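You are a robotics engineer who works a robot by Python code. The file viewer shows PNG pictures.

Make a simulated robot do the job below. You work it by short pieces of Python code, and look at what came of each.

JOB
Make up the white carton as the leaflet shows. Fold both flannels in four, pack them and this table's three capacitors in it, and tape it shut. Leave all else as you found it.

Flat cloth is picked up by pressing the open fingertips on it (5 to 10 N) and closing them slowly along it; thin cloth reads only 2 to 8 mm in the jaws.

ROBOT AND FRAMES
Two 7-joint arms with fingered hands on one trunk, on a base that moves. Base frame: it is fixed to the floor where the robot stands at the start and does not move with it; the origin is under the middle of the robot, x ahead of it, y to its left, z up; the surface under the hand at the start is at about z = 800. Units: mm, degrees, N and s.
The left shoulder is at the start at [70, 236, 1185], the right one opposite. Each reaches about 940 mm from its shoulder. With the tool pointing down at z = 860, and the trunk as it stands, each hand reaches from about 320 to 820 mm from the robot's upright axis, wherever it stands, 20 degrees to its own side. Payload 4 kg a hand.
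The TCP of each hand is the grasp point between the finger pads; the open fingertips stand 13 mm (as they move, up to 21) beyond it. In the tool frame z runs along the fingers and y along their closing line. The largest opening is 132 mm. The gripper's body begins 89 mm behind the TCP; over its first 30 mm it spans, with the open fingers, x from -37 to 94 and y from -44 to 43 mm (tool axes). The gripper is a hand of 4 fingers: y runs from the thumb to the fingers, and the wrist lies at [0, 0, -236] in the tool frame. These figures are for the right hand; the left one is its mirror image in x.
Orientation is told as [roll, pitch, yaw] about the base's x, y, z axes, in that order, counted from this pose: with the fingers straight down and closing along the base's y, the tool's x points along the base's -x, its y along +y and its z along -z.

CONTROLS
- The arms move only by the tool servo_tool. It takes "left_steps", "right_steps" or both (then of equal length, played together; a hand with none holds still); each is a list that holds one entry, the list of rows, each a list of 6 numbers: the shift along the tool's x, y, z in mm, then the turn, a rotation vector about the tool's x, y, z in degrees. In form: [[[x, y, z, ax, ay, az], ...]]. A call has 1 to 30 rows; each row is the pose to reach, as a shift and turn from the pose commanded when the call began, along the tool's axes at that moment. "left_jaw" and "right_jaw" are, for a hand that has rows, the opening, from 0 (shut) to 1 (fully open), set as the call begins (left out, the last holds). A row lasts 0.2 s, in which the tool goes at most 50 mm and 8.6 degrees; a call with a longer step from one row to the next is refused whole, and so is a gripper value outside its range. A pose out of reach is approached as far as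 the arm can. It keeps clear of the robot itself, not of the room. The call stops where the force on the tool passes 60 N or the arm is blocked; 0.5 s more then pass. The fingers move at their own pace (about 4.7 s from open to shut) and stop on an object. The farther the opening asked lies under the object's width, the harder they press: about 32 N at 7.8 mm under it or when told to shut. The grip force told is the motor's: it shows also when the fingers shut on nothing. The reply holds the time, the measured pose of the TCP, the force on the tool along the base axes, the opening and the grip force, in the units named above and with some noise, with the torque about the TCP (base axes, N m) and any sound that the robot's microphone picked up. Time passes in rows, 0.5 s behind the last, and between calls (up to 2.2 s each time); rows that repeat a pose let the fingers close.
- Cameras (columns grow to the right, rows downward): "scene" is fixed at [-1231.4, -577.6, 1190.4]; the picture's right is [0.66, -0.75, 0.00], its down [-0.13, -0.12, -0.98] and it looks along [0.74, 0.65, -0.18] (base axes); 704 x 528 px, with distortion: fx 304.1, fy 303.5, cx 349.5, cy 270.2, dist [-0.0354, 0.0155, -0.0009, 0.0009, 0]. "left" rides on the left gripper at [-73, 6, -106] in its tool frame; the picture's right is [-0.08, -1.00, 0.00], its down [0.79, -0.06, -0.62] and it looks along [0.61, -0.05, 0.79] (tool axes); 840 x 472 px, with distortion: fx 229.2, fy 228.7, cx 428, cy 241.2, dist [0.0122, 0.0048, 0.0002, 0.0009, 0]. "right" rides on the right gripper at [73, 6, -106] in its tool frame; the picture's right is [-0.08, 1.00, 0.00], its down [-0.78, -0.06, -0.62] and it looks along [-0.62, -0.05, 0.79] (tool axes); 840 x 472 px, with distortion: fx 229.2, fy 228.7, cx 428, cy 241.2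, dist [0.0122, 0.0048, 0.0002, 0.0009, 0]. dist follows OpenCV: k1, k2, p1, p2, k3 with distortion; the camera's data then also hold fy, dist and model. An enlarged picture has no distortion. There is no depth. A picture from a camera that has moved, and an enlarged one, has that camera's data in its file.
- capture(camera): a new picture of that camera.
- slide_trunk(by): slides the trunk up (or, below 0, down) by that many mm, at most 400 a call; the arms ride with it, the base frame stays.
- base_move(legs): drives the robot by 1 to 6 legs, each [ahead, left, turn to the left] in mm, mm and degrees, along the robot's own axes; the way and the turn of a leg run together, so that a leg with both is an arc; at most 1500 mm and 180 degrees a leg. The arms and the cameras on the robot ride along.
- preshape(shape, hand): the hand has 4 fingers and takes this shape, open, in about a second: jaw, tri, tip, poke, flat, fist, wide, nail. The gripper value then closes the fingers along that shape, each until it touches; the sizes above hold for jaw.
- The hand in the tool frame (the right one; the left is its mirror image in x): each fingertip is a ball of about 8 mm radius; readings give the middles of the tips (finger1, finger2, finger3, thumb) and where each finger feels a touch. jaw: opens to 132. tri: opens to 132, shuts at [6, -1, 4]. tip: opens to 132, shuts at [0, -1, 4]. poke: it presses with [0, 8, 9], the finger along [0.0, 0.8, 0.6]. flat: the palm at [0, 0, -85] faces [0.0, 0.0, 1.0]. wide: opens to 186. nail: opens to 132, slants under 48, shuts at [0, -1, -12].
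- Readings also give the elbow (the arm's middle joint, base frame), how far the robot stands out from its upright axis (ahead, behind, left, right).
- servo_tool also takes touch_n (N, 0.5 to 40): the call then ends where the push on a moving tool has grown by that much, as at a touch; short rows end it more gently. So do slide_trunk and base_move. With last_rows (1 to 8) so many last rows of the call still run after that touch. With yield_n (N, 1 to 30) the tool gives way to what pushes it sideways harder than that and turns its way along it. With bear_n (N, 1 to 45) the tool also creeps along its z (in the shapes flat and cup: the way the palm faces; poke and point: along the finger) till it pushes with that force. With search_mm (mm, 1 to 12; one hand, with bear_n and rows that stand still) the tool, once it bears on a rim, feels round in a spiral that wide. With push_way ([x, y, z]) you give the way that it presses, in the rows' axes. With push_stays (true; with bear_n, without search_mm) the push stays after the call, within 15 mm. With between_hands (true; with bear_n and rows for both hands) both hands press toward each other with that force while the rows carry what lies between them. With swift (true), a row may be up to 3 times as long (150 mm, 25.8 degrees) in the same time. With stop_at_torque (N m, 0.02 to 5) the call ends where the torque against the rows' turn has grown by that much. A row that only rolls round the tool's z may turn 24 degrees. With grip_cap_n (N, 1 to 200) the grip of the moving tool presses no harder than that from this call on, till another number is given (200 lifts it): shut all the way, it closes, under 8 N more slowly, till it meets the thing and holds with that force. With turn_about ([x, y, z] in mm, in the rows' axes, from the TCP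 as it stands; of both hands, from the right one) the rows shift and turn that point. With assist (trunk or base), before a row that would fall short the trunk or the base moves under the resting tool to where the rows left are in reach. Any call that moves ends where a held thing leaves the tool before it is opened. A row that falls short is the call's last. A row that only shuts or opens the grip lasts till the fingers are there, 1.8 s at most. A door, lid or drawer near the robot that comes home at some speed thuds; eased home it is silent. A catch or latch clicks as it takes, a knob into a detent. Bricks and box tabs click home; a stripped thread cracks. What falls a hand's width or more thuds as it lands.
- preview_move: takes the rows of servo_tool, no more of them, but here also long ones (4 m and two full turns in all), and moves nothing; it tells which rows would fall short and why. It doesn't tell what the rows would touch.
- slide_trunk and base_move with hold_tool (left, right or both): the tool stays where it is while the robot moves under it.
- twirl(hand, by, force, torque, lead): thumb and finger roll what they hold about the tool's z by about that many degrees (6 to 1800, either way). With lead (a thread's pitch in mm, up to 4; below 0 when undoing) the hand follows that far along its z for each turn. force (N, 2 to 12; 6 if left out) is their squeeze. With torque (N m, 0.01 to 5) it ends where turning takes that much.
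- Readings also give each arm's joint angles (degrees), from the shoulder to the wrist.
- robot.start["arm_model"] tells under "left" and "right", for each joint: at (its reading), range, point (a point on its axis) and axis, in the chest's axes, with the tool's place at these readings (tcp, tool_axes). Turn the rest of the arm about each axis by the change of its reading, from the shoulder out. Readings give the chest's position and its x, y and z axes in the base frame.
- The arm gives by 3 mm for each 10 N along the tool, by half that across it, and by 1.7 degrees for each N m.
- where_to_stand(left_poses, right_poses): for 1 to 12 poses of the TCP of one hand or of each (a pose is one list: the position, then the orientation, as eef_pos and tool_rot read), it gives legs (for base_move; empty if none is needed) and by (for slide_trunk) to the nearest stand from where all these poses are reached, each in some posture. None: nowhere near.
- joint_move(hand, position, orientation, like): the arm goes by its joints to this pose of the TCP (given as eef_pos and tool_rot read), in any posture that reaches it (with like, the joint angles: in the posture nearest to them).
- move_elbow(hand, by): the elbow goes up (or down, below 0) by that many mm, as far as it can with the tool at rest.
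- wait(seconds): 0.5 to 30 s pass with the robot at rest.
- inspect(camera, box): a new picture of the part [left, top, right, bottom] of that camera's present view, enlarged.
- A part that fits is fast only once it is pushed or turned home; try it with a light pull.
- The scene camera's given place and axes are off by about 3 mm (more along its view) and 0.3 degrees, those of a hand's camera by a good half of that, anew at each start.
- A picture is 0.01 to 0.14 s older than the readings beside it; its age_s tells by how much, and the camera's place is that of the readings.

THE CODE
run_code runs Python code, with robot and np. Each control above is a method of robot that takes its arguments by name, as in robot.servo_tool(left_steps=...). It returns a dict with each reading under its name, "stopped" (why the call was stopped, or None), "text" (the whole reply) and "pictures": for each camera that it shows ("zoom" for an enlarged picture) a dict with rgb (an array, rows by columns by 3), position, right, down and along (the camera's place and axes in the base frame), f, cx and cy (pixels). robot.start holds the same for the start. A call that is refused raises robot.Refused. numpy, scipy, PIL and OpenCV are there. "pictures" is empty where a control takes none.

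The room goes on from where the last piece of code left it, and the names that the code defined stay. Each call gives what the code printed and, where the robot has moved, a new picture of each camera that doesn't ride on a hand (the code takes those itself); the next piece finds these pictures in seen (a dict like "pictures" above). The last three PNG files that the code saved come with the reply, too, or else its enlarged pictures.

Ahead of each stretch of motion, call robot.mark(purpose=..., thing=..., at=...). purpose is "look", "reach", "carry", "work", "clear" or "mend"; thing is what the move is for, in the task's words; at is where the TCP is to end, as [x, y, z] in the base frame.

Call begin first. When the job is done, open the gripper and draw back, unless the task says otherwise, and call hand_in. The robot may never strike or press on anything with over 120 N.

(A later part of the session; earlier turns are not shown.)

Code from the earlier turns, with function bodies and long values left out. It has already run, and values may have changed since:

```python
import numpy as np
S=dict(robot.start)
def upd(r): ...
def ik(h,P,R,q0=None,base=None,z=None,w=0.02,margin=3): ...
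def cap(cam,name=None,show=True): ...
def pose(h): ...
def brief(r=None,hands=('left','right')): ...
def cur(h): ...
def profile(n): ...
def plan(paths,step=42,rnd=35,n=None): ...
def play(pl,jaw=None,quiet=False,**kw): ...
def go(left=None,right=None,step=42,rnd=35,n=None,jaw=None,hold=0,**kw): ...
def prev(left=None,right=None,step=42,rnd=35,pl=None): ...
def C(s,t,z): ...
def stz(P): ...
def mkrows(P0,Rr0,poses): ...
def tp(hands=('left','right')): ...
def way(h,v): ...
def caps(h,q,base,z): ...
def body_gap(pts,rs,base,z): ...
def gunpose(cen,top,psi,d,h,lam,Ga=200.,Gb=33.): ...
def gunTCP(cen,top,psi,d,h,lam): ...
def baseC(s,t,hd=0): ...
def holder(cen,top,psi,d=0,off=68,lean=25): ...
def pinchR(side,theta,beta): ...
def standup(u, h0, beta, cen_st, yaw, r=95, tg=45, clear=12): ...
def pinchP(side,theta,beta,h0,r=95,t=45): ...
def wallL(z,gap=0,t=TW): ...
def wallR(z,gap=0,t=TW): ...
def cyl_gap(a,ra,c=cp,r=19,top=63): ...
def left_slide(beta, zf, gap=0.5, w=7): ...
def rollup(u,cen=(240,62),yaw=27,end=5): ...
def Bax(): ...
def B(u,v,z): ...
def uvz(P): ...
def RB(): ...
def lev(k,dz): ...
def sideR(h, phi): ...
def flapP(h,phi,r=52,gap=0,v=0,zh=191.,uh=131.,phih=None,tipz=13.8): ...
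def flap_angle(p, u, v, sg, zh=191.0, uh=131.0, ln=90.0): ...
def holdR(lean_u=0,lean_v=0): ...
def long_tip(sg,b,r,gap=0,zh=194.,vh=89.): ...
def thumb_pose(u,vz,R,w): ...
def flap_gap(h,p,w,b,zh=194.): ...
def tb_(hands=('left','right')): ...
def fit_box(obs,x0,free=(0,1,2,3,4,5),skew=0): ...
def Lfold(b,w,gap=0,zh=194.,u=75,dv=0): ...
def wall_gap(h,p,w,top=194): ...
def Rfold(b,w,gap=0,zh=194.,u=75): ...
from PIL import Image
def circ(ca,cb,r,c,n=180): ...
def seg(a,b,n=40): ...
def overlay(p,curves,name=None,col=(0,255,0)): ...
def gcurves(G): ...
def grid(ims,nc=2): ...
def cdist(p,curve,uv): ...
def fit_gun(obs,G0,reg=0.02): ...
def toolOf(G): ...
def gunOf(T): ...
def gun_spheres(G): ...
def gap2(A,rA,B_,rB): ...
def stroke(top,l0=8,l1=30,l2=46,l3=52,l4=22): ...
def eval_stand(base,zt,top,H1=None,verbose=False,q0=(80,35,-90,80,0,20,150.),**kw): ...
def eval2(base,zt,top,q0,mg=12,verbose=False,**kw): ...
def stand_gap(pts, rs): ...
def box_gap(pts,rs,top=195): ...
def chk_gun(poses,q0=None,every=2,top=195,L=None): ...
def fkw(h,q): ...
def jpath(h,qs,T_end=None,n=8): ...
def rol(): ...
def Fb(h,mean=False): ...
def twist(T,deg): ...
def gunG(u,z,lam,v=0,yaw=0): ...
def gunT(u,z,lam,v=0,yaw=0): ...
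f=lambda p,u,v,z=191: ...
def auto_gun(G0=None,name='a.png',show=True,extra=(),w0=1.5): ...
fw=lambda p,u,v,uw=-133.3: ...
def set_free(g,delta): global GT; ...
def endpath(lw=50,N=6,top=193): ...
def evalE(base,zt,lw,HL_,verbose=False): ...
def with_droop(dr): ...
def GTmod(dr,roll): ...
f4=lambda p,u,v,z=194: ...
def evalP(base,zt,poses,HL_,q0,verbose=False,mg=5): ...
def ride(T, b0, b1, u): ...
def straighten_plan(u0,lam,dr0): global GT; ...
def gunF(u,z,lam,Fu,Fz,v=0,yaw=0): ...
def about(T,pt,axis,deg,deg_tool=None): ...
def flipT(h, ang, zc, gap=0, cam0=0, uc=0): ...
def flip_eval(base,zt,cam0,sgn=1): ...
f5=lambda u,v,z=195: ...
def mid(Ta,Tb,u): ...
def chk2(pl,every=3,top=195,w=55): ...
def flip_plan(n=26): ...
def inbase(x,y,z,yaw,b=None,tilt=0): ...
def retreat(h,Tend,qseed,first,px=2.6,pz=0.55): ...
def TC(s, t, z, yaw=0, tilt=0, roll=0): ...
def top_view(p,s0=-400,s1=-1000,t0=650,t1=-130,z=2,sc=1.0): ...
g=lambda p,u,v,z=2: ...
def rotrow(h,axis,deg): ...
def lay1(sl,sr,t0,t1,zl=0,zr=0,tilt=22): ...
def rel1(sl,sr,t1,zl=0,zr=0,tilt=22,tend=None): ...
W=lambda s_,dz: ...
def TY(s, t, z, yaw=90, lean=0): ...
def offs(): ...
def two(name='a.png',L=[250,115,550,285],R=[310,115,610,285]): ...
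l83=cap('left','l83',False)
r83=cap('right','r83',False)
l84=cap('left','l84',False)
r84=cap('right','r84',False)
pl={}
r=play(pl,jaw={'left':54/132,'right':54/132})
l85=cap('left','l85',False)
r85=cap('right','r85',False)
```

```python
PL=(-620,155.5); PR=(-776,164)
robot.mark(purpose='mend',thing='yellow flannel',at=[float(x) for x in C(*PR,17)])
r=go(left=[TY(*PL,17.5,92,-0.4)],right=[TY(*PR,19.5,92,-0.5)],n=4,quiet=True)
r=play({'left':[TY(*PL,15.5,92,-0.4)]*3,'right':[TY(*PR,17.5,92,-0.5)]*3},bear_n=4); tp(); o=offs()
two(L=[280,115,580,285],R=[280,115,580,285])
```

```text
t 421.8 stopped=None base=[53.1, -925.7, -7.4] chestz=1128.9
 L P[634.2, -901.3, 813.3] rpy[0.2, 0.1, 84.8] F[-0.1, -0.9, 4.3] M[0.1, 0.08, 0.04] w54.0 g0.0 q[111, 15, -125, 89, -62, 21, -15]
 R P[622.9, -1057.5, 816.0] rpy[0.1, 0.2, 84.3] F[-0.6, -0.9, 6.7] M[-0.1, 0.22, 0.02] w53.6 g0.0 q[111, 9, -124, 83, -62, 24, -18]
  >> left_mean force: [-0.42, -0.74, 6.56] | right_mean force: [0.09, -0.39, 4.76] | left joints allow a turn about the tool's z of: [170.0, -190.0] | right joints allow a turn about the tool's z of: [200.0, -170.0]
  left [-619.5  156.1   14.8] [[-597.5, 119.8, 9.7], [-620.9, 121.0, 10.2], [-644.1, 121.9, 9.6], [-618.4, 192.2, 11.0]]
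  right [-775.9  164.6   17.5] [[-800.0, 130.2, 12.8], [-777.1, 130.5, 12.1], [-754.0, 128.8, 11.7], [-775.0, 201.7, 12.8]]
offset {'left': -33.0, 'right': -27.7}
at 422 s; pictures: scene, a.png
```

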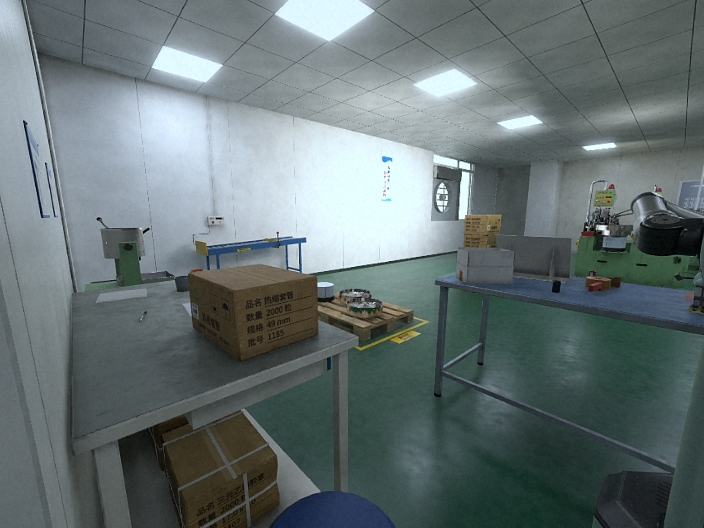

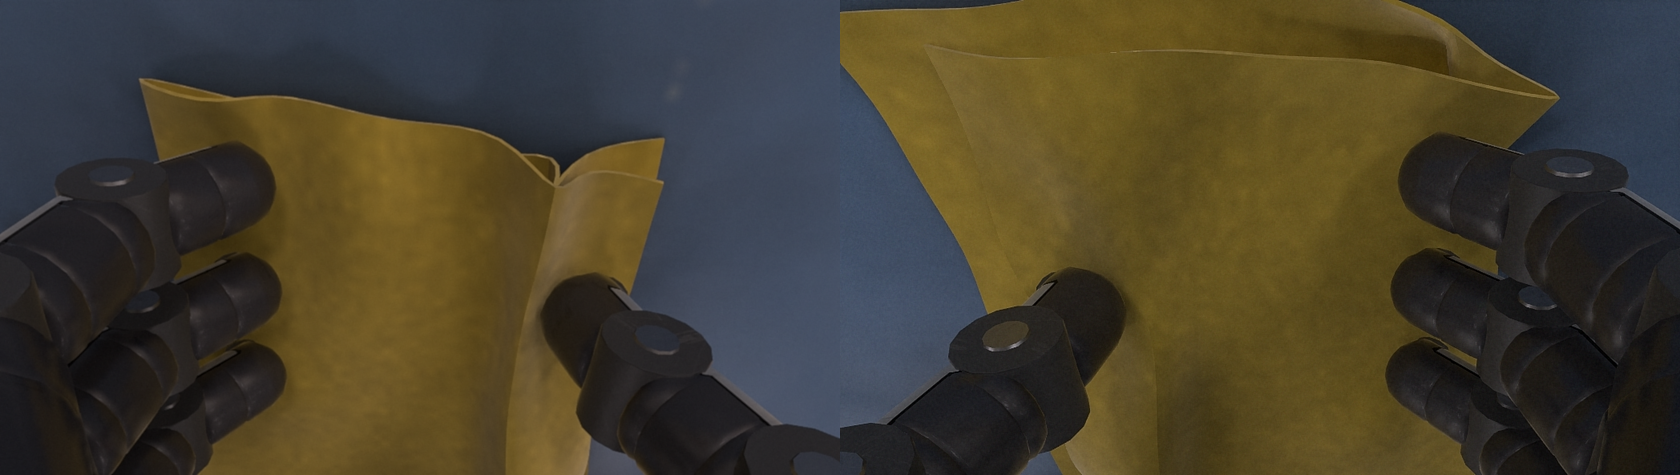

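```python
pl={}
for h,ln in {'left':-0.7,'right':-0.6}.items():
    s_,t_,z_=stz(pose(h)[0]); pl[h]=[TY(s_,t_-x,z_-0.6,92,ln) for x in(1.5,4.5,7.5,10.5,13,14)]
robot.mark(purpose='mend',thing='yellow flannel',at=[float(x) for x in pl['right'][-1][0]])
r=play({h:[TY(*stz(pose(h)[0])-[0,0,0.6],92,ln)] for h,ln in {'left':-0.7,'right':-0.6}.items()},bear_n=5,quiet=True); o=offs()
r=play(pl,jaw={'left':80/132,'right':76/132},bear_n=5); tp(); o=offs()
l86=cap('left','l86',False); r86=cap('right','r86',False); two(L=[260,105,590,285],R=[270,105,600,285])
Image.fromarray(grid([top_view(l86,-500,-900,280,20,2,1.6),top_view(r86,-500,-900,280,20,2,1.6)])).save('b.png')
```

```text
offset {'left': -28.8, 'right': -13.4}
t 424.3 stopped=None base=[53.0, -925.7, -7.4] chestz=1128.8
 L P[619.7, -899.6, 812.5] rpy[1.0, 0.2, 84.9] F[-0.7, -0.3, 4.1] M[0.1, 0.08, 0.03] w79.2 g9.1 q[112, 16, -124, 92, -62, 21, -14]
 R P[607.9, -1055.4, 815.5] rpy[1.0, -0.1, 84.9] F[-0.9, -0.1, 5.4] M[-0.08, 0.29, -0.02] w64.8 g4.2 q[111, 10, -123, 86, -62, 23, -17]
  >> left joints allow a turn about the tool's z of: [170.0, -190.0] | right joints allow a turn about the tool's z of: [200.0, -170.0]
  left [-619.7  141.5   14. ] [[-598.2, 89.0, 9.8], [-621.7, 96.2, 9.4], [-644.2, 96.5, 9.3], [-618.1, 189.4, 10.0]]
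  right [-775.7  149.5   17. ] [[-800.1, 103.7, 12.6], [-777.0, 110.0, 12.5], [-753.7, 109.4, 12.8], [-773.7, 189.2, 11.6]]
offset {'left': -34.6, 'right': -47.7}
at 425 s; pictures: scene, a.png, b.png
```

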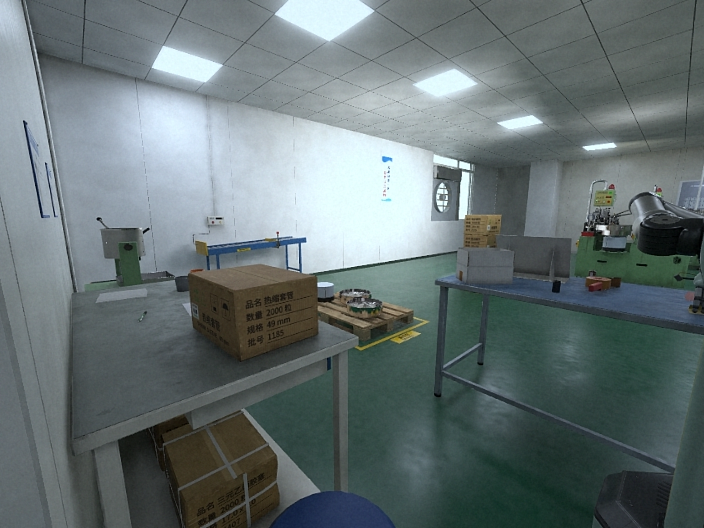

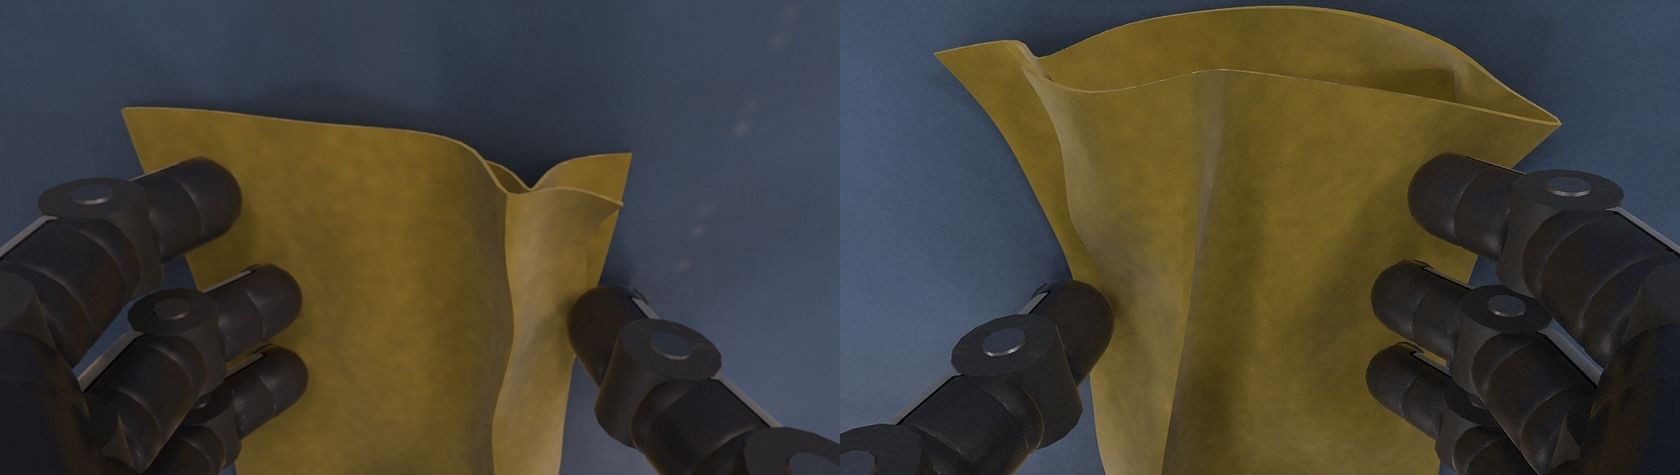

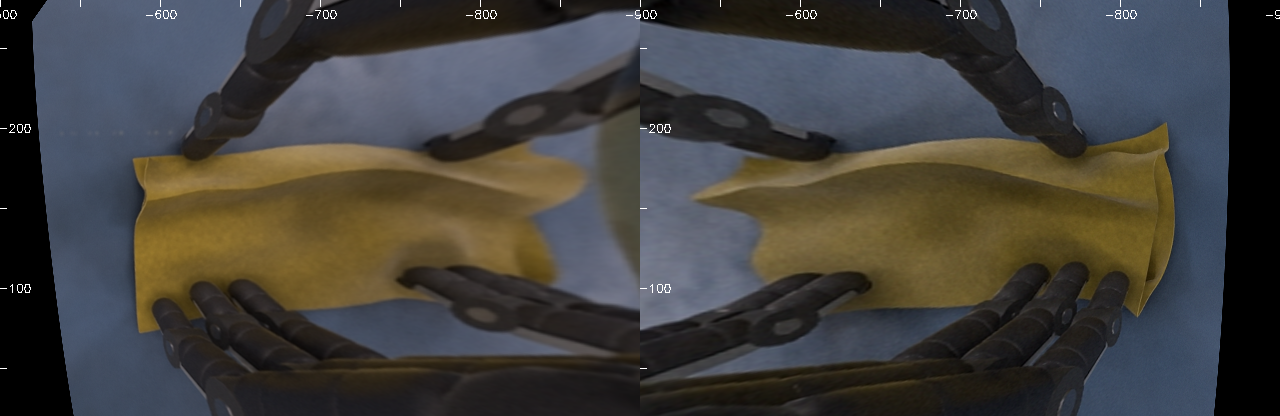

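```python
pl={}
for h,dd in {'left':46,'right':57}.items():
    s_,t_,z_=stz(pose(h)[0]); pl[h]=[TY(s_,t_-dd*u,z_+dz,92-2*u,ln) for u,dz,ln in((0.05,1.5,1.5),(0.22,2.5,3),(0.48,2.5,3),(0.74,2.5,3),(0.93,2.5,3),(1,2.5,3))]
robot.mark(purpose='carry',thing='yellow flannel',at=[float(x) for x in pl['right'][-1][0]])
r=play(pl,bear_n=3,quiet=True); tp()
robot.mark(purpose='reach',thing='red flannel',at=[float(x) for x in C(-780,250,90)])
pl={}
for h,s1,dz in(('left',-618,0),('right',-782,2)):
    s_,t_,z_=stz(pose(h)[0]); pl[h]=[TY(s_,t_,55+dz,90,3),TY(s1,200,85+dz,90,8),TY(s1,290,75+dz,90,15)]
r=go(left=pl['left'],right=pl['right'],step=36,jaw={'left':40/132,'right':40/132}); tp()
l87=cap('left','l87'); r87=cap('right','r87')
Image.fromarray(grid([top_view(l87,-500,-900,620,-20,2,1.2),top_view(r87,-500,-900,620,-20,2,1.2)])).save('b.png')
```

```text
left [-619.    96.    16.3] [[-595.8, 57.7, 9.8], [-618.2, 63.8, 9.6], [-641.4, 65.2, 10.1], [-619.1, 136.5, 14.4]]
  right [-775.3   94.    19. ] [[-798.9, 59.0, 12.6], [-776.2, 61.5, 13.5], [-752.3, 61.7, 12.3], [-775.8, 131.8, 17.1]]
t 427.7 stopped=stopped in row 3 (left hand): the held thing left the tool; the commanded pose is now the measured one base=[53.0, -925.7, -7.4] chestz=1128.8
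 L P[597.1, -895.8, 854.3] rpy[-4.0, 0.2, 82.6] F[-0.2, 0.0, 0.0] M[-0.01, -0.03, 0.02] w40.0 g0.0 q[117, 21, -120, 103, -64, 16, -10]
 R P[575.8, -1053.3, 856.0] rpy[-4.0, -0.3, 82.6] F[0.0, -0.2, -0.1] M[0.02, 0.01, -0.01] w38.4 g0.0 q[116, 16, -118, 100, -65, 17, -7]
  >> left joints allow a turn about the tool's z of: [170.0, -180.0] | right joints allow a turn about the tool's z of: [180.0, -180.0] | stopped in row 3 (left hand): the held thing left the tool; the commanded pose is now the measured one
  left [-618.8  118.6   55.8] [[-595.2, 90.1, 49.2], [-618.5, 91.9, 48.9], [-641.7, 91.7, 49.3], [-618.7, 147.4, 54.5]]
  right [-777.7  117.4   57.5] [[-799.9, 90.9, 49.8], [-777.8, 89.4, 50.6], [-754.4, 90.2, 50.6], [-777.5, 145.9, 56.5]]
at 428 s; pictures: scene, l87.png, r87.png, b.png
```

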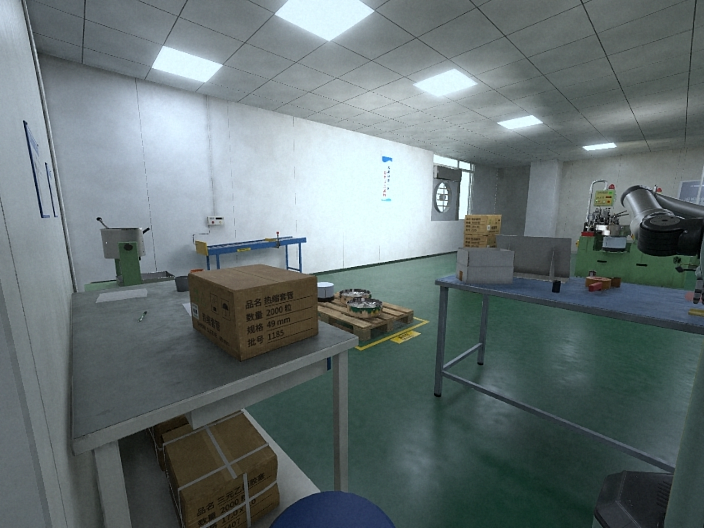

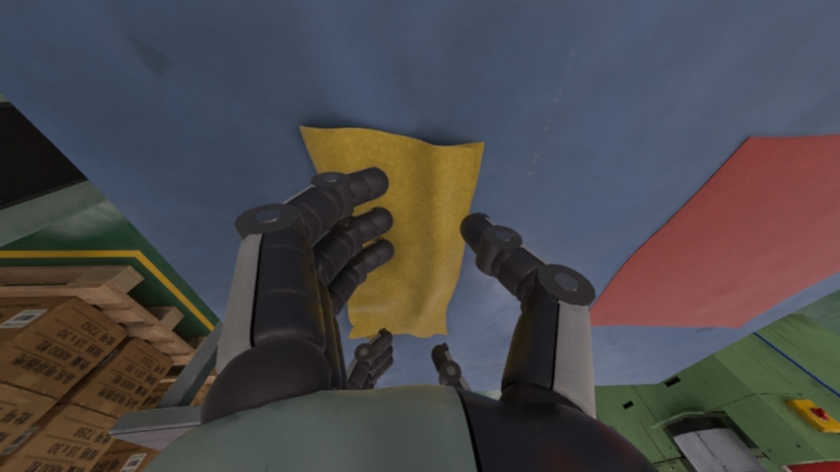

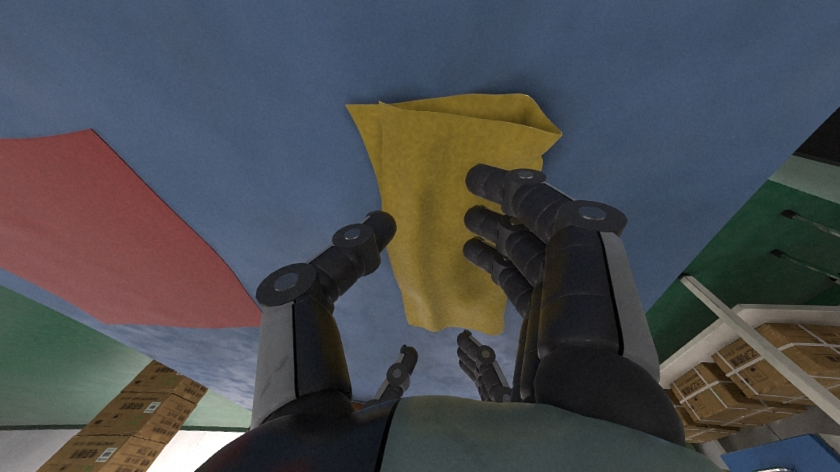

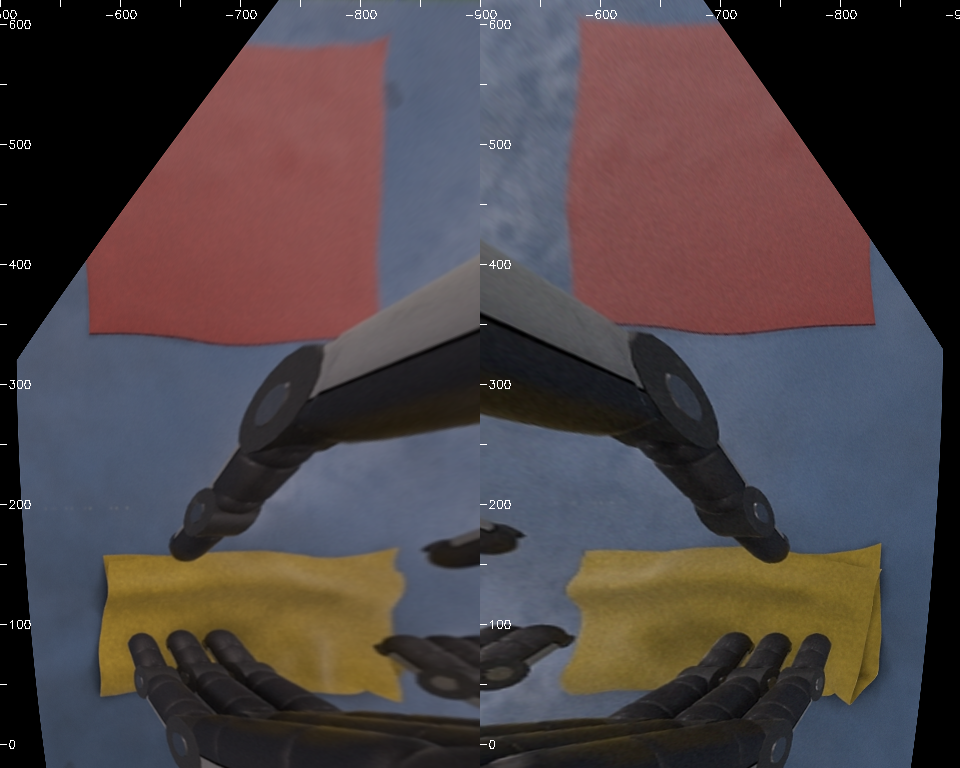

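```python
b=S['robot x, y, heading']; zc=S['chest position'][2]
for h,s_ in (('right',-792),('left',-606)):
    q=S[h+'_joint angles']
    for t_,ln,zz in ((374,22,22),(374,26,22),(290,-0.7,15),(296,-0.7,15),(302,-0.7,15),(308,-0.7,15),(298,4,130),(305,8,130)):
        T=TY(s_,t_,zz,90,ln); q,e,er=ik(h,*T,q0=q,margin=1); print(h[0],t_,ln,zz,q.round().astype(int),round(e,1),round(er,1))
_=prev(left=[TY(-606,298,15,90,-0.7)],right=[TY(-792,298,17,90,-0.7)])
_=prev(left=[TY(-606,308,15,90,-0.7)],right=[TY(-792,308,17,90,-0.7)])
```

```text
r 374 22 22 [ 102   -4 -140   44  -45   25  -27] 0.0 0.0
r 374 26 22 [ 104   -1 -138   52  -43   16  -24] 0.0 0.0
r 290 -0.7 15 [  98  -12 -146   28  -63   54  -41] 0.5 0.3
r 296 -0.7 15 [  97  -12 -146   27  -63   54  -41] 1.7 1.1
r 302 -0.7 15 [  97  -12 -146   26  -62   53  -41] 3.0 1.9
r 308 -0.7 15 [  97  -12 -146   26  -61   53  -40] 4.3 2.7
r 298 4 130 [ 110  -10 -142   33  -70   54  -44] 0.0 0.0
r 305 8 130 [ 112   -5 -134   42  -68   42  -40] 0.0 0.0
l 374 22 22 [ 103    1 -138   49  -46   22  -29] 0.0 0.0
l 374 26 22 [ 105    4 -136   56  -43   14  -27] 0.0 0.0
l 290 -0.7 15 [ 102   -5 -146   40  -56   51  -35] 0.0 0.0
l 296 -0.7 15 [  98   -8 -146   29  -63   53  -43] 0.1 0.0
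l 302 -0.7 15 [  97   -9 -146   26  -64   53  -45] 1.3 0.8
l 308 -0.7 15 [  97   -9 -146   26  -63   53  -44] 2.5 1.6
l 298 4 130 [ 112   -4 -137   39  -71   48  -46] 0.0 0.0
l 305 8 130 [ 113    0 -131   47  -68   39  -41] 0.0 0.0
right hand would fall short: row 6 (row 6: joint 3 at its end (1 is at the shoulder); short by 8.0 mm and 0.0 degrees; another posture of the arm reaches the last pose; with assist the robot looks for a place from which the rows are in reach)
left fingertips at the last pose, as now bent (base frame): [[751.0, -879.0, 809.0], [750.0, -902.0, 809.0], [747.0, -925.0, 809.0], [805.0, -909.0, 811.0]]
right fingertips at the last pose, as now bent (base frame): [[722.0, -1109.0, 810.0], [725.0, -1086.0, 811.0], [729.0, -1064.0, 811.0], [780.0, -1093.0, 812.0]]
left hand would fall short: row 6 (row 6: the arm would meet the other arm; short by 13.0 mm and 0.0 degrees; another posture of the arm reaches the last pose; with assist the robot looks for a place from which the rows are in reach)
right hand would fall short: row 6 (row 6: joint 3 at its end (1 is at the shoulder); short by 17.0 mm and 0.0 degrees; another posture of the arm reaches the last pose; with assist the robot looks for a place from which the rows are in reach)
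left fingertips at the last pose, as now bent (base frame): [[761.0, -880.0, 809.0], [760.0, -904.0, 809.0], [757.0, -926.0, 809.0], [815.0, -911.0, 811.0]]
right fingertips at the last pose, as now bent (base frame): [[732.0, -1111.0, 810.0], [735.0, -1088.0, 811.0], [739.0, -1065.0, 811.0], [790.0, -1095.0, 812.0]]
at 428 s; pictures: scene
```

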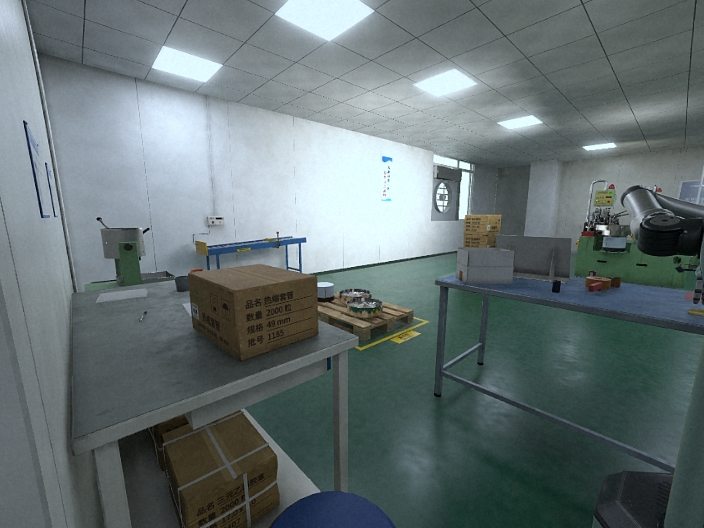

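```python
robot.mark(purpose='carry',thing='yellow flannel',at=[float(x) for x in C(-778,25,19)])
r=go(left=[TY(-622,98,36,90,5),TY(-622,90,19,90,6)],right=[TY(-778,98,38,90,5),TY(-778,90,21,90,6)],n=4,rnd=12,jaw={'left':14/132,'right':14/132},quiet=True); tp()
pl={h:[TY(s_,90-68*u,16+dz,90,6) for u in(0,0,0.08,0.3,0.55,0.78,0.94,1)] for h,s_,dz in(('left',-622,0),('right',-778,2))}
r=play(pl,bear_n=3); tp()
robot.mark(purpose='reach',thing='red flannel',at=[float(x) for x in C(-780,374,22)])
W={h:[TY(s_,24,52+dz,90,6),TY(s1,170,80+dz,90,14),TY(s1,355,60+dz,90,24),TY(s1,374,26+dz,90,25)] for h,s_,s1,dz in(('left',-622,-615,0),('right',-778,-785,2))}
pl=plan(W,step=42); print(len(pl['left']))
r=play(pl,jaw={'left':20/132,'right':20/132}); tp()
l88=cap('left','l88'); r88=cap('right','r88')
```

```text
left [-621.4   89.7   19.5] [[-598.0, 74.6, 12.7], [-620.5, 77.0, 13.3], [-644.8, 74.7, 13.0], [-621.7, 104.2, 18.1]]
  right [-778.4   89.8   21.1] [[-801.7, 74.8, 13.6], [-778.2, 76.0, 14.1], [-755.1, 75.9, 13.4], [-778.4, 104.9, 20.6]]
t 431.1 stopped=None base=[53.1, -925.7, -7.4] chestz=1128.9
 L P[501.4, -886.8, 814.4] rpy[-6.0, -0.1, 82.6] F[1.5, -0.4, 7.8] M[0.11, 0.05, 0.0] w13.2 g0.1 q[114, 24, -118, 123, -64, 2, 6]
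 R P[482.0, -1040.6, 816.1] rpy[-6.1, -0.1, 82.7] F[1.6, -0.4, 7.3] M[0.0, 0.12, 0.0] w14.8 g0.0 q[112, 18, -116, 120, -65, 3, 9]
  >> left joints allow a turn about the tool's z of: [180.0, -170.0] | right joints allow a turn about the tool's z of: [160.0, -190.0]
  left [-621.9   22.6   15.9] [[-598.8, 8.4, 9.5], [-622.2, 8.4, 9.3], [-645.3, 7.6, 9.4], [-622.5, 39.6, 13.8]]
  right [-776.9   22.7   17.6] [[-799.8, 9.2, 11.1], [-776.7, 9.0, 10.5], [-753.6, 8.9, 9.8], [-777.8, 39.4, 15.8]]
12
t 434.2 stopped=None base=[53.0, -925.7, -7.4] chestz=1128.0
 L P[851.0, -922.8, 821.9] rpy[-25.2, 0.1, 82.9] F[-0.2, -0.2, 0.4] M[0.03, -0.01, 0.03] w19.6 g0.1 q[102, 6, -126, 54, -52, 9, -34]
 R P[829.5, -1093.0, 823.7] rpy[-24.8, 0.2, 82.6] F[0.0, -0.2, 0.5] M[0.02, 0.05, 0.01] w20.0 g0.0 q[101, 0, -126, 47, -53, 11, -34]
  >> left joints allow a turn about the tool's z of: [150.0, -360.0] | right joints allow a turn about the tool's z of: [360.0, -150.0]
  left [-613.5  373.9   23.4] [[-591.2, 359.6, 11.8], [-613.3, 358.8, 10.6], [-636.5, 359.3, 11.4], [-612.6, 393.3, 27.8]]
  right [-785.1  374.1   25.2] [[-808.2, 360.5, 13.8], [-785.1, 360.0, 12.3], [-762.5, 360.7, 12.7], [-785.4, 394.1, 29.6]]
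at 434 s; pictures: scene, l88.png, r88.png
```

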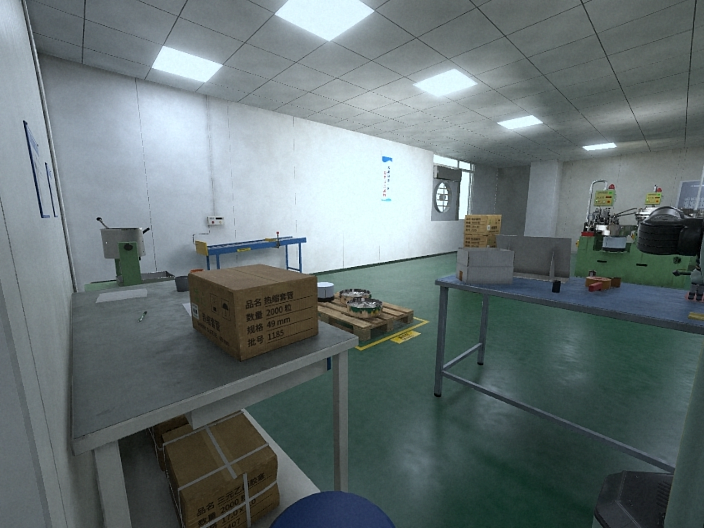

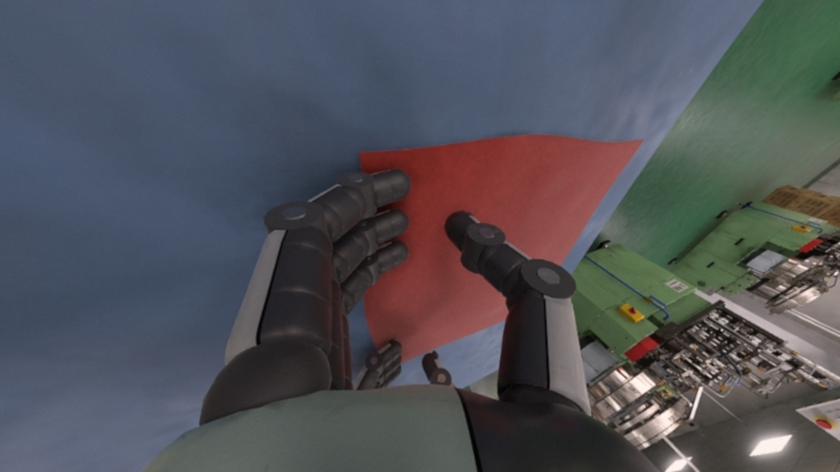

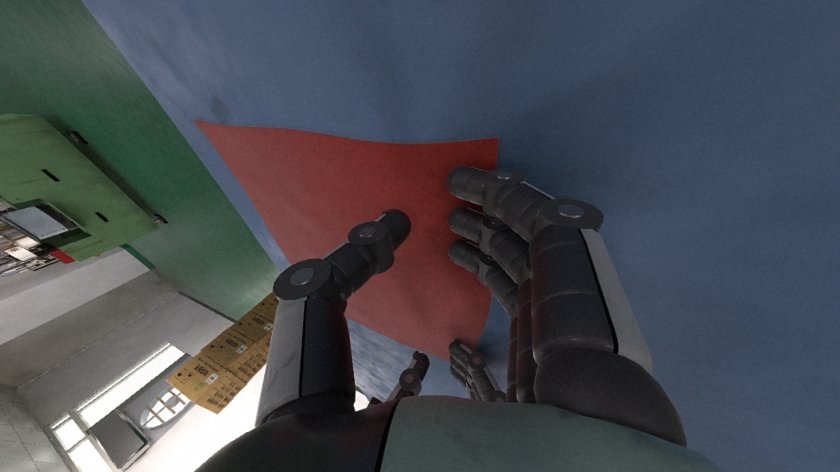

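```python
u=profile(11)[0]
pl={h:[TY(s_,374,z0,90,25)]+[TY(s_,374-220*x,z0+0.8,90,25) for x in u] for h,s_,z0 in(('left',-614,22.8),('right',-785,24.4))}
robot.mark(purpose='carry',thing='red flannel',at=[float(x) for x in pl['right'][-1][0]])
args={}
for h in pl: args[h+'_steps']=[mkrows(*cur(h),pl[h])]
r=upd(robot.servo_tool(**args,bear_n=3,push_way=way('right',[0,0,-1]))); CMD={'left':None,'right':None}; brief(r); tp()
l89=cap('left','l89',False); r89=cap('right','r89',False); Image.fromarray(grid([l89['rgb'],r89['rgb']])).save('c.png')
Image.fromarray(grid([top_view(l89,-500,-900,450,-60,2,1.4),top_view(r89,-500,-900,450,-60,2,1.4)])).save('b.png')
```

```text
t 437.1 stopped=None base=[53.1, -925.7, -7.4] chestz=1128.1
 L P[632.1, -894.4, 818.9] rpy[-25.2, 0.0, 83.1] F[0.4, -0.1, 4.7] M[0.03, 0.06, 0.0] w19.6 g0.1 q[110, 25, -118, 112, -63, -16, -4]
 R P[609.8, -1066.2, 820.7] rpy[-24.9, 0.3, 82.6] F[0.2, -0.2, 3.9] M[0.03, 0.11, 0.02] w19.6 g0.2 q[108, 19, -116, 109, -65, -15, -2]
  >> left joints allow a turn about the tool's z of: [180.0, -180.0] | right joints allow a turn about the tool's z of: [180.0, -180.0]
  left [-613.   153.2   20.4] [[-590.7, 138.8, 8.8], [-613.2, 138.3, 7.6], [-636.1, 138.6, 7.6], [-612.0, 172.6, 24.8]]
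  right [-786.2  152.7   22.2] [[-809.3, 139.2, 10.8], [-786.1, 137.7, 9.5], [-763.6, 139.4, 9.7], [-786.5, 172.7, 26.6]]
at 437 s; pictures: scene, c.png, b.png
```

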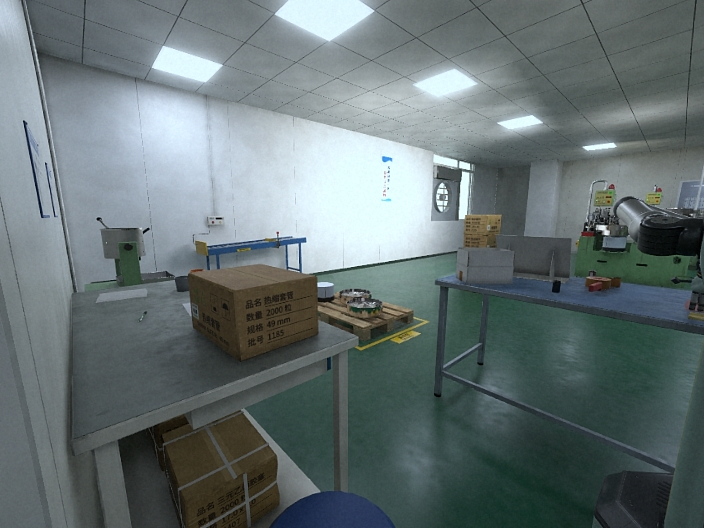

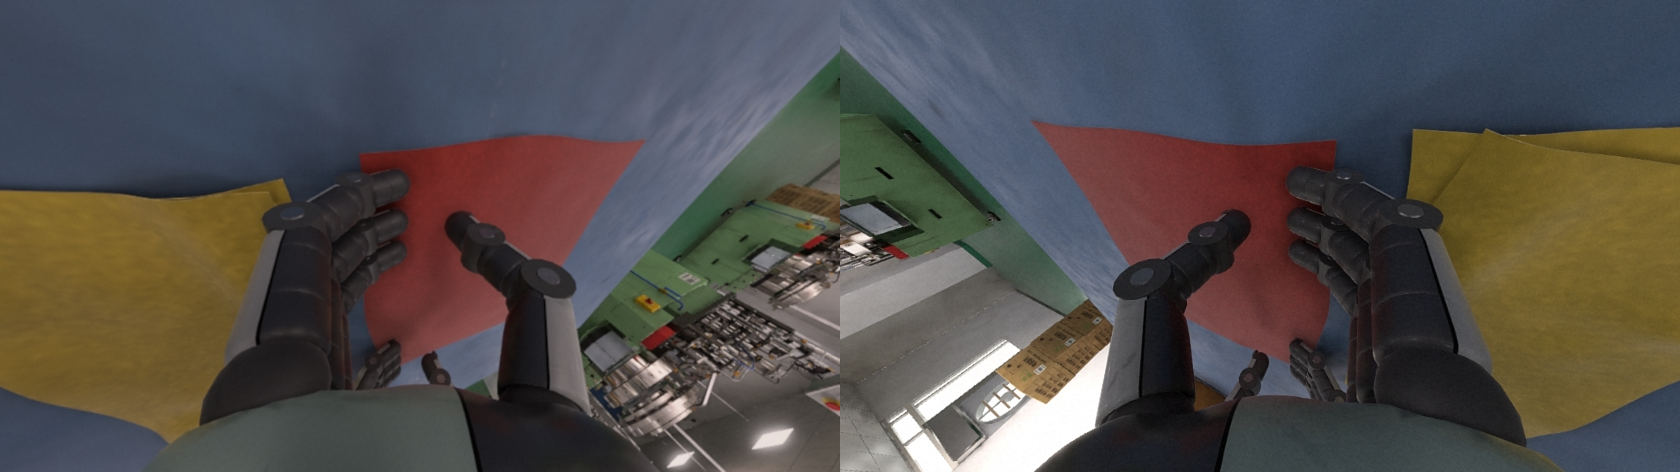

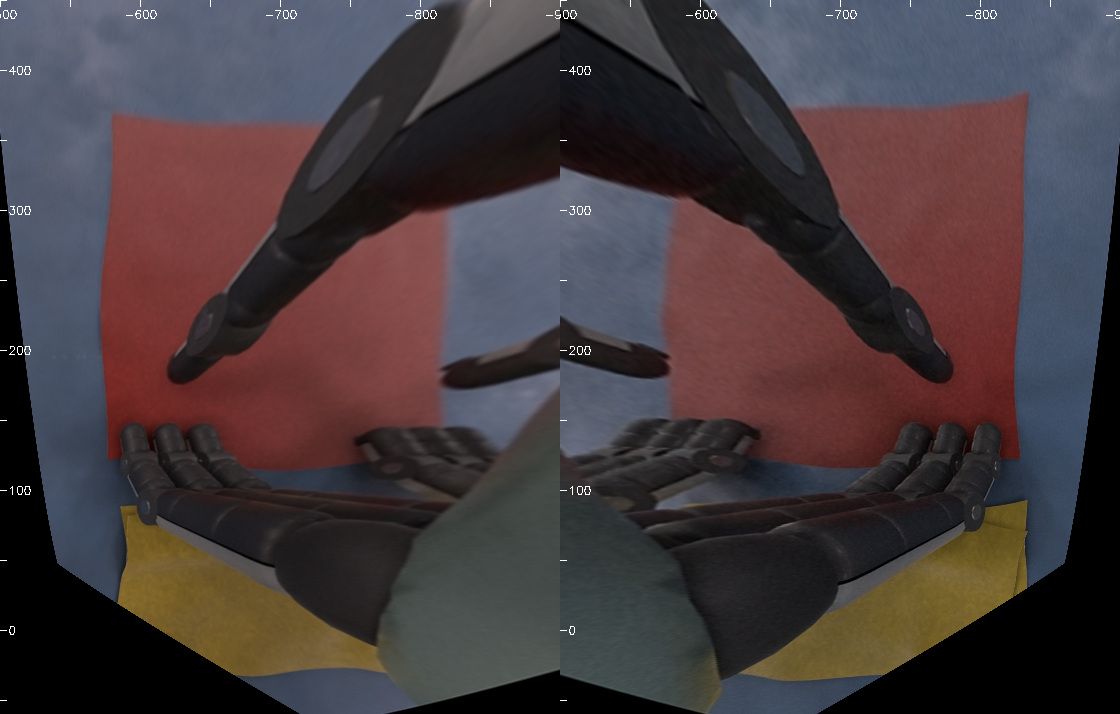

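```python
robot.mark(purpose='reach',thing='red flannel',at=[float(x) for x in C(-797,247,44)])
W={h:[TY(s_,158,46+dz,90,22),TY(s1,215,54+dz,90,8),TY(s1,246.5,40+dz,90,-0.7)] for h,s_,s1,dz in(('left',-613,-605,0),('right',-786,-797,2))}
r=go(left=W['left'],right=W['right'],step=38,rnd=20,jaw={'left':24/132,'right':24/132}); tp()
l90=cap('left','l90'); r90=cap('right','r90')
def corners(p,mask_fn):
    m=mask_fn(p['rgb'].astype(int)); return m
```

```text
t 438.8 stopped=None base=[53.1, -925.7, -7.4] chestz=1128.0
 L P[725.8, -899.7, 837.1] rpy[0.9, 0.3, 82.5] F[-0.4, 0.0, 0.1] M[0.0, -0.07, 0.02] w24.0 g0.1 q[106, 7, -122, 57, -72, 30, -40]
 R P[702.2, -1087.7, 839.8] rpy[0.8, -0.4, 83.0] F[-0.4, 0.1, -0.1] M[-0.02, -0.06, -0.01] w23.2 g0.1 q[105, 2, -122, 53, -73, 31, -39]
  >> left joints allow a turn about the tool's z of: [150.0, -220.0] | right joints allow a turn about the tool's z of: [220.0, -150.0]
  left [-606.4  246.8   38.6] [[-582.7, 225.7, 34.0], [-606.5, 227.1, 33.6], [-629.5, 226.3, 32.4], [-606.1, 268.9, 33.9]]
  right [-795.9  247.1   41.3] [[-818.7, 227.0, 36.0], [-795.9, 227.6, 36.6], [-773.0, 227.3, 35.7], [-795.4, 269.0, 36.6]]
at 439 s; pictures: scene, l90.png, r90.png
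```

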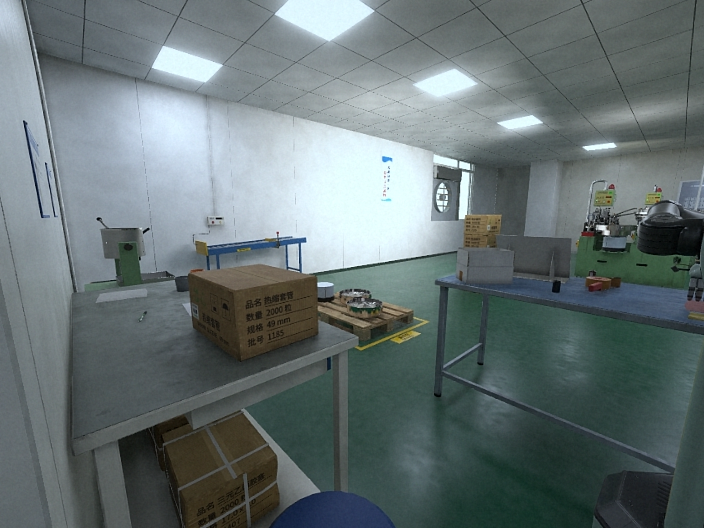

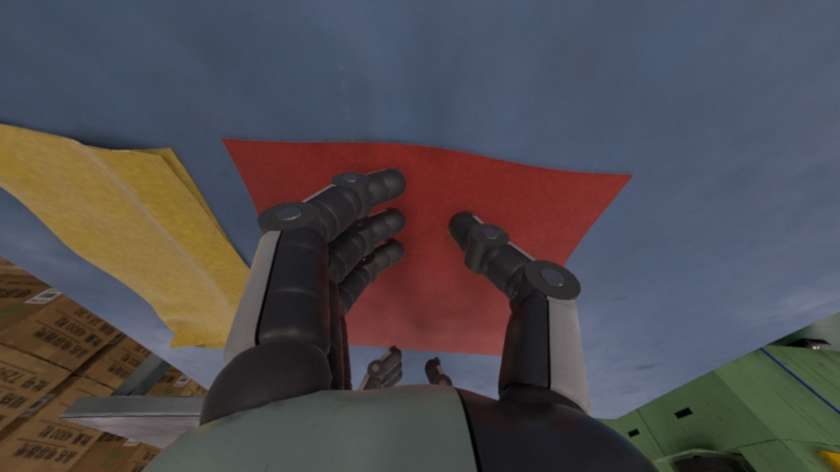

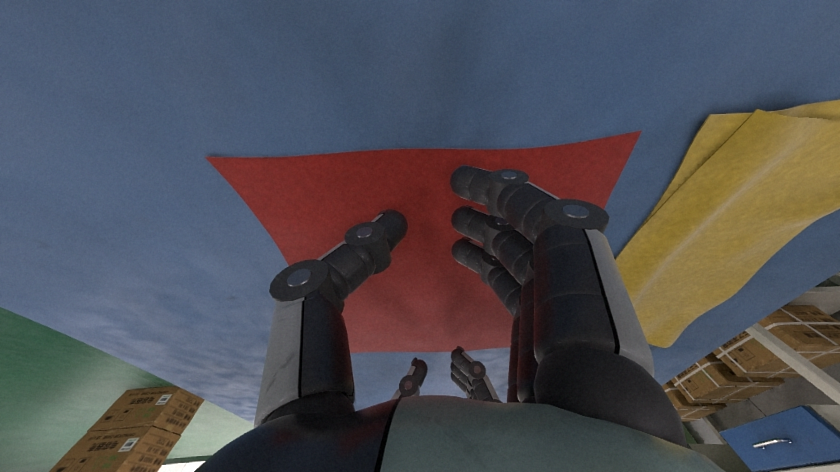

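```python
a,b_=g(l90,222,138),g(l90,632,175); mL=(a+b_)/2; print('L',a,b_,mL,g(l90,425,146))
a,b_=g(r90,640,131),g(r90,206,157); mR=(a+b_)/2; print('R',a,b_,mR,g(r90,425,149))
tL=mL[1]-1.5; tR=mR[1]-2
assert abs(tL-246)<6 and abs(tR-246)<6
robot.mark(purpose='reach',thing='red flannel',at=[float(x) for x in C(-797,tR,16)])
r=go(left=[TY(-605,tL,17,90,-0.6)],right=[TY(-797,tR,19,90,-1.0)],n=3,quiet=True)
r=play({'left':[TY(-605,tL,14.5,90,-0.6)]*3,'right':[TY(-797,tR,16.5,90,-1.0)]*3},bear_n=6,quiet=True); tp(); o=offs()
robot.mark(purpose='work',thing='red flannel',at=[float(x) for x in C(-797,tR,130)])
pl={}
for h,ln in(('left',-0.6),('right',-1.0)):
    s_,t_,z_=stz(pose(h)[0]); ln2=ln+np.clip(o[h]/25,-0.8,0.8); pl[h]=[TY(s_,t_,z_-0.5,90,ln2)]*7
r=play(pl,jaw={'left':0,'right':0},bear_n=6,grip_cap_n=9); tp()
two(L=[340,130,560,290],R=[310,130,530,290])
```

```text
L [-578.9  122.3    2. ] [-581.6  372.7    2. ] [-580.2  247.5    2. ] [-573.5  241.5    2. ]
R [-826.8  118.4    2. ] [-832.   379.6    2. ] [-829.4  249.     2. ] [-827.2  245.1    2. ]
  left [-606.3  247.    14.8] [[-582.6, 225.9, 10.1], [-606.4, 227.3, 9.7], [-629.3, 225.7, 10.4], [-607.0, 267.1, 11.5]]
  right [-795.8  248.2   17.1] [[-818.7, 228.2, 11.8], [-795.9, 228.8, 12.3], [-772.4, 228.9, 12.0], [-795.2, 269.1, 14.0]]
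offset {'left': -2.2, 'right': 17.2}
t 442.9 stopped=None base=[53.1, -925.7, -7.4] chestz=1128.0
 L P[725.9, -900.0, 813.8] rpy[0.7, -0.1, 82.6] F[-0.1, -0.7, 6.9] M[-0.01, -0.07, 0.01] w0.0 g9.1 q[103, 6, -123, 56, -71, 28, -39]
 R P[703.4, -1087.4, 816.5] rpy[0.6, -0.3, 83.0] F[0.2, 0.4, 6.8] M[0.01, -0.05, 0.01] w0.0 g8.9 q[102, 2, -123, 52, -72, 30, -39]
  >> left_mean force: [-0.06, -0.21, 6.22] | right_mean force: [0.08, 0.05, 6.68] | left joints allow a turn about the tool's z of: [150.0, -220.0] | right joints allow a turn about the tool's z of: [220.0, -150.0]
  left [-606.7  246.9   15.3] [[-584.0, 245.6, 10.2], [-606.8, 242.0, 9.8], [-629.2, 246.9, 10.2], [-606.6, 259.9, 11.6]]
  right [-795.4  248.3   18. ] [[-818.0, 247.6, 14.0], [-795.1, 241.3, 12.4], [-771.7, 249.1, 12.6], [-795.2, 258.8, 14.0]]
at 443 s; pictures: scene, a.png
```

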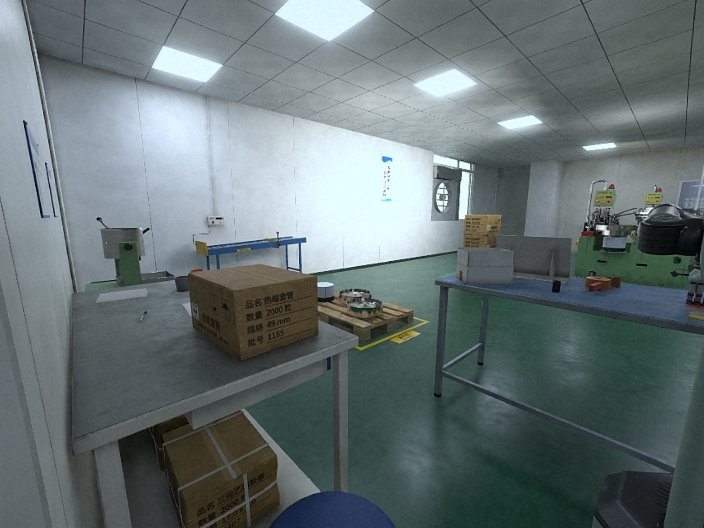

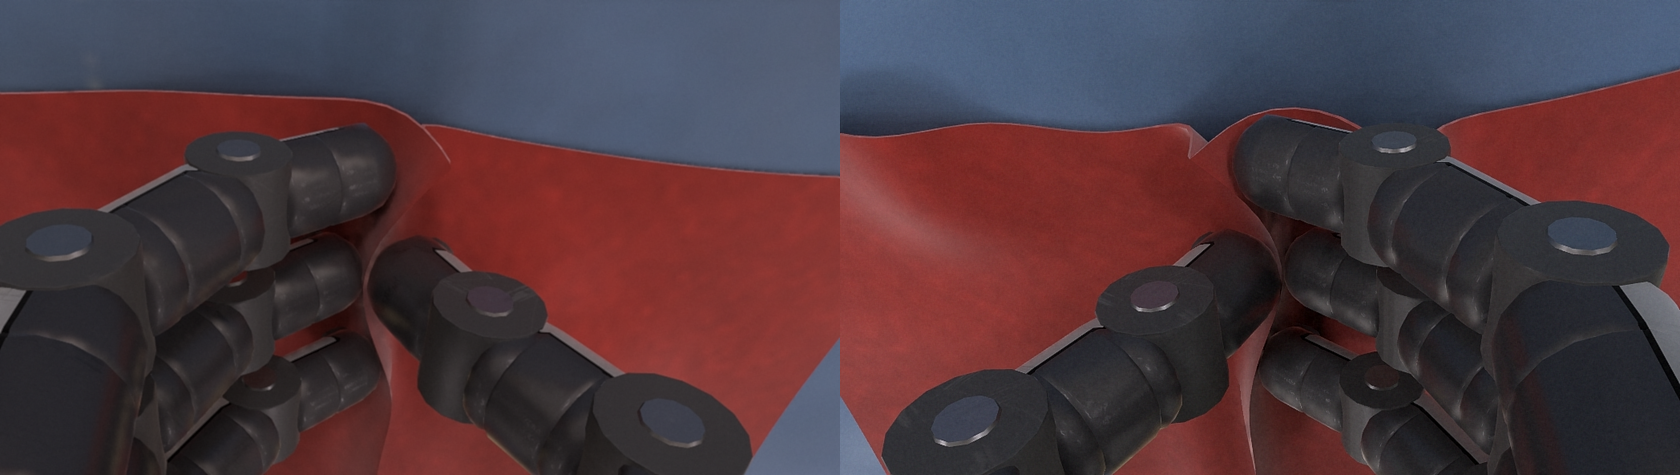

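```python
pl=plan({'left':[TY(-606.7,252,70,90,2),TY(-607.2,272,136,90,7)],'right':[TY(-795.4,253,72,90,2),TY(-795,273,138,90,7)]},n=7)
r=play(pl); tp()
l91=cap('left','l91',False); r91=cap('right','r91',False); Image.fromarray(grid([l91['rgb'],r91['rgb']])).save('c.png')
two(L=[350,80,560,280],R=[310,80,520,280])
```

```text
t 445.0 stopped=None base=[53.1, -925.7, -7.4] chestz=1128.8
 L P[751.3, -903.3, 931.0] rpy[-6.7, 0.1, 82.7] F[-0.3, -1.1, 0.1] M[-0.03, -0.02, -0.01] w0.0 g8.8 q[114, 8, -120, 59, -75, 28, -40]
 R P[727.9, -1089.5, 933.2] rpy[-6.7, 0.2, 82.5] F[0.1, 1.0, -0.1] M[0.03, 0.01, 0.01] w0.0 g9.0 q[115, 2, -123, 55, -73, 33, -37]
  >> left joints allow a turn about the tool's z of: [150.0, -210.0] | right joints allow a turn about the tool's z of: [210.0, -150.0]
  left [-606.8  272.6  132.5] [[-583.8, 273.8, 129.9], [-607.1, 267.5, 126.2], [-629.9, 273.9, 127.3], [-606.8, 283.6, 130.4]]
  right [-794.4  272.8  134.7] [[-816.9, 274.3, 131.2], [-794.7, 265.8, 127.5], [-771.6, 275.0, 130.0], [-794.4, 282.8, 131.7]]
at 446 s; pictures: scene, c.png, a.png
```

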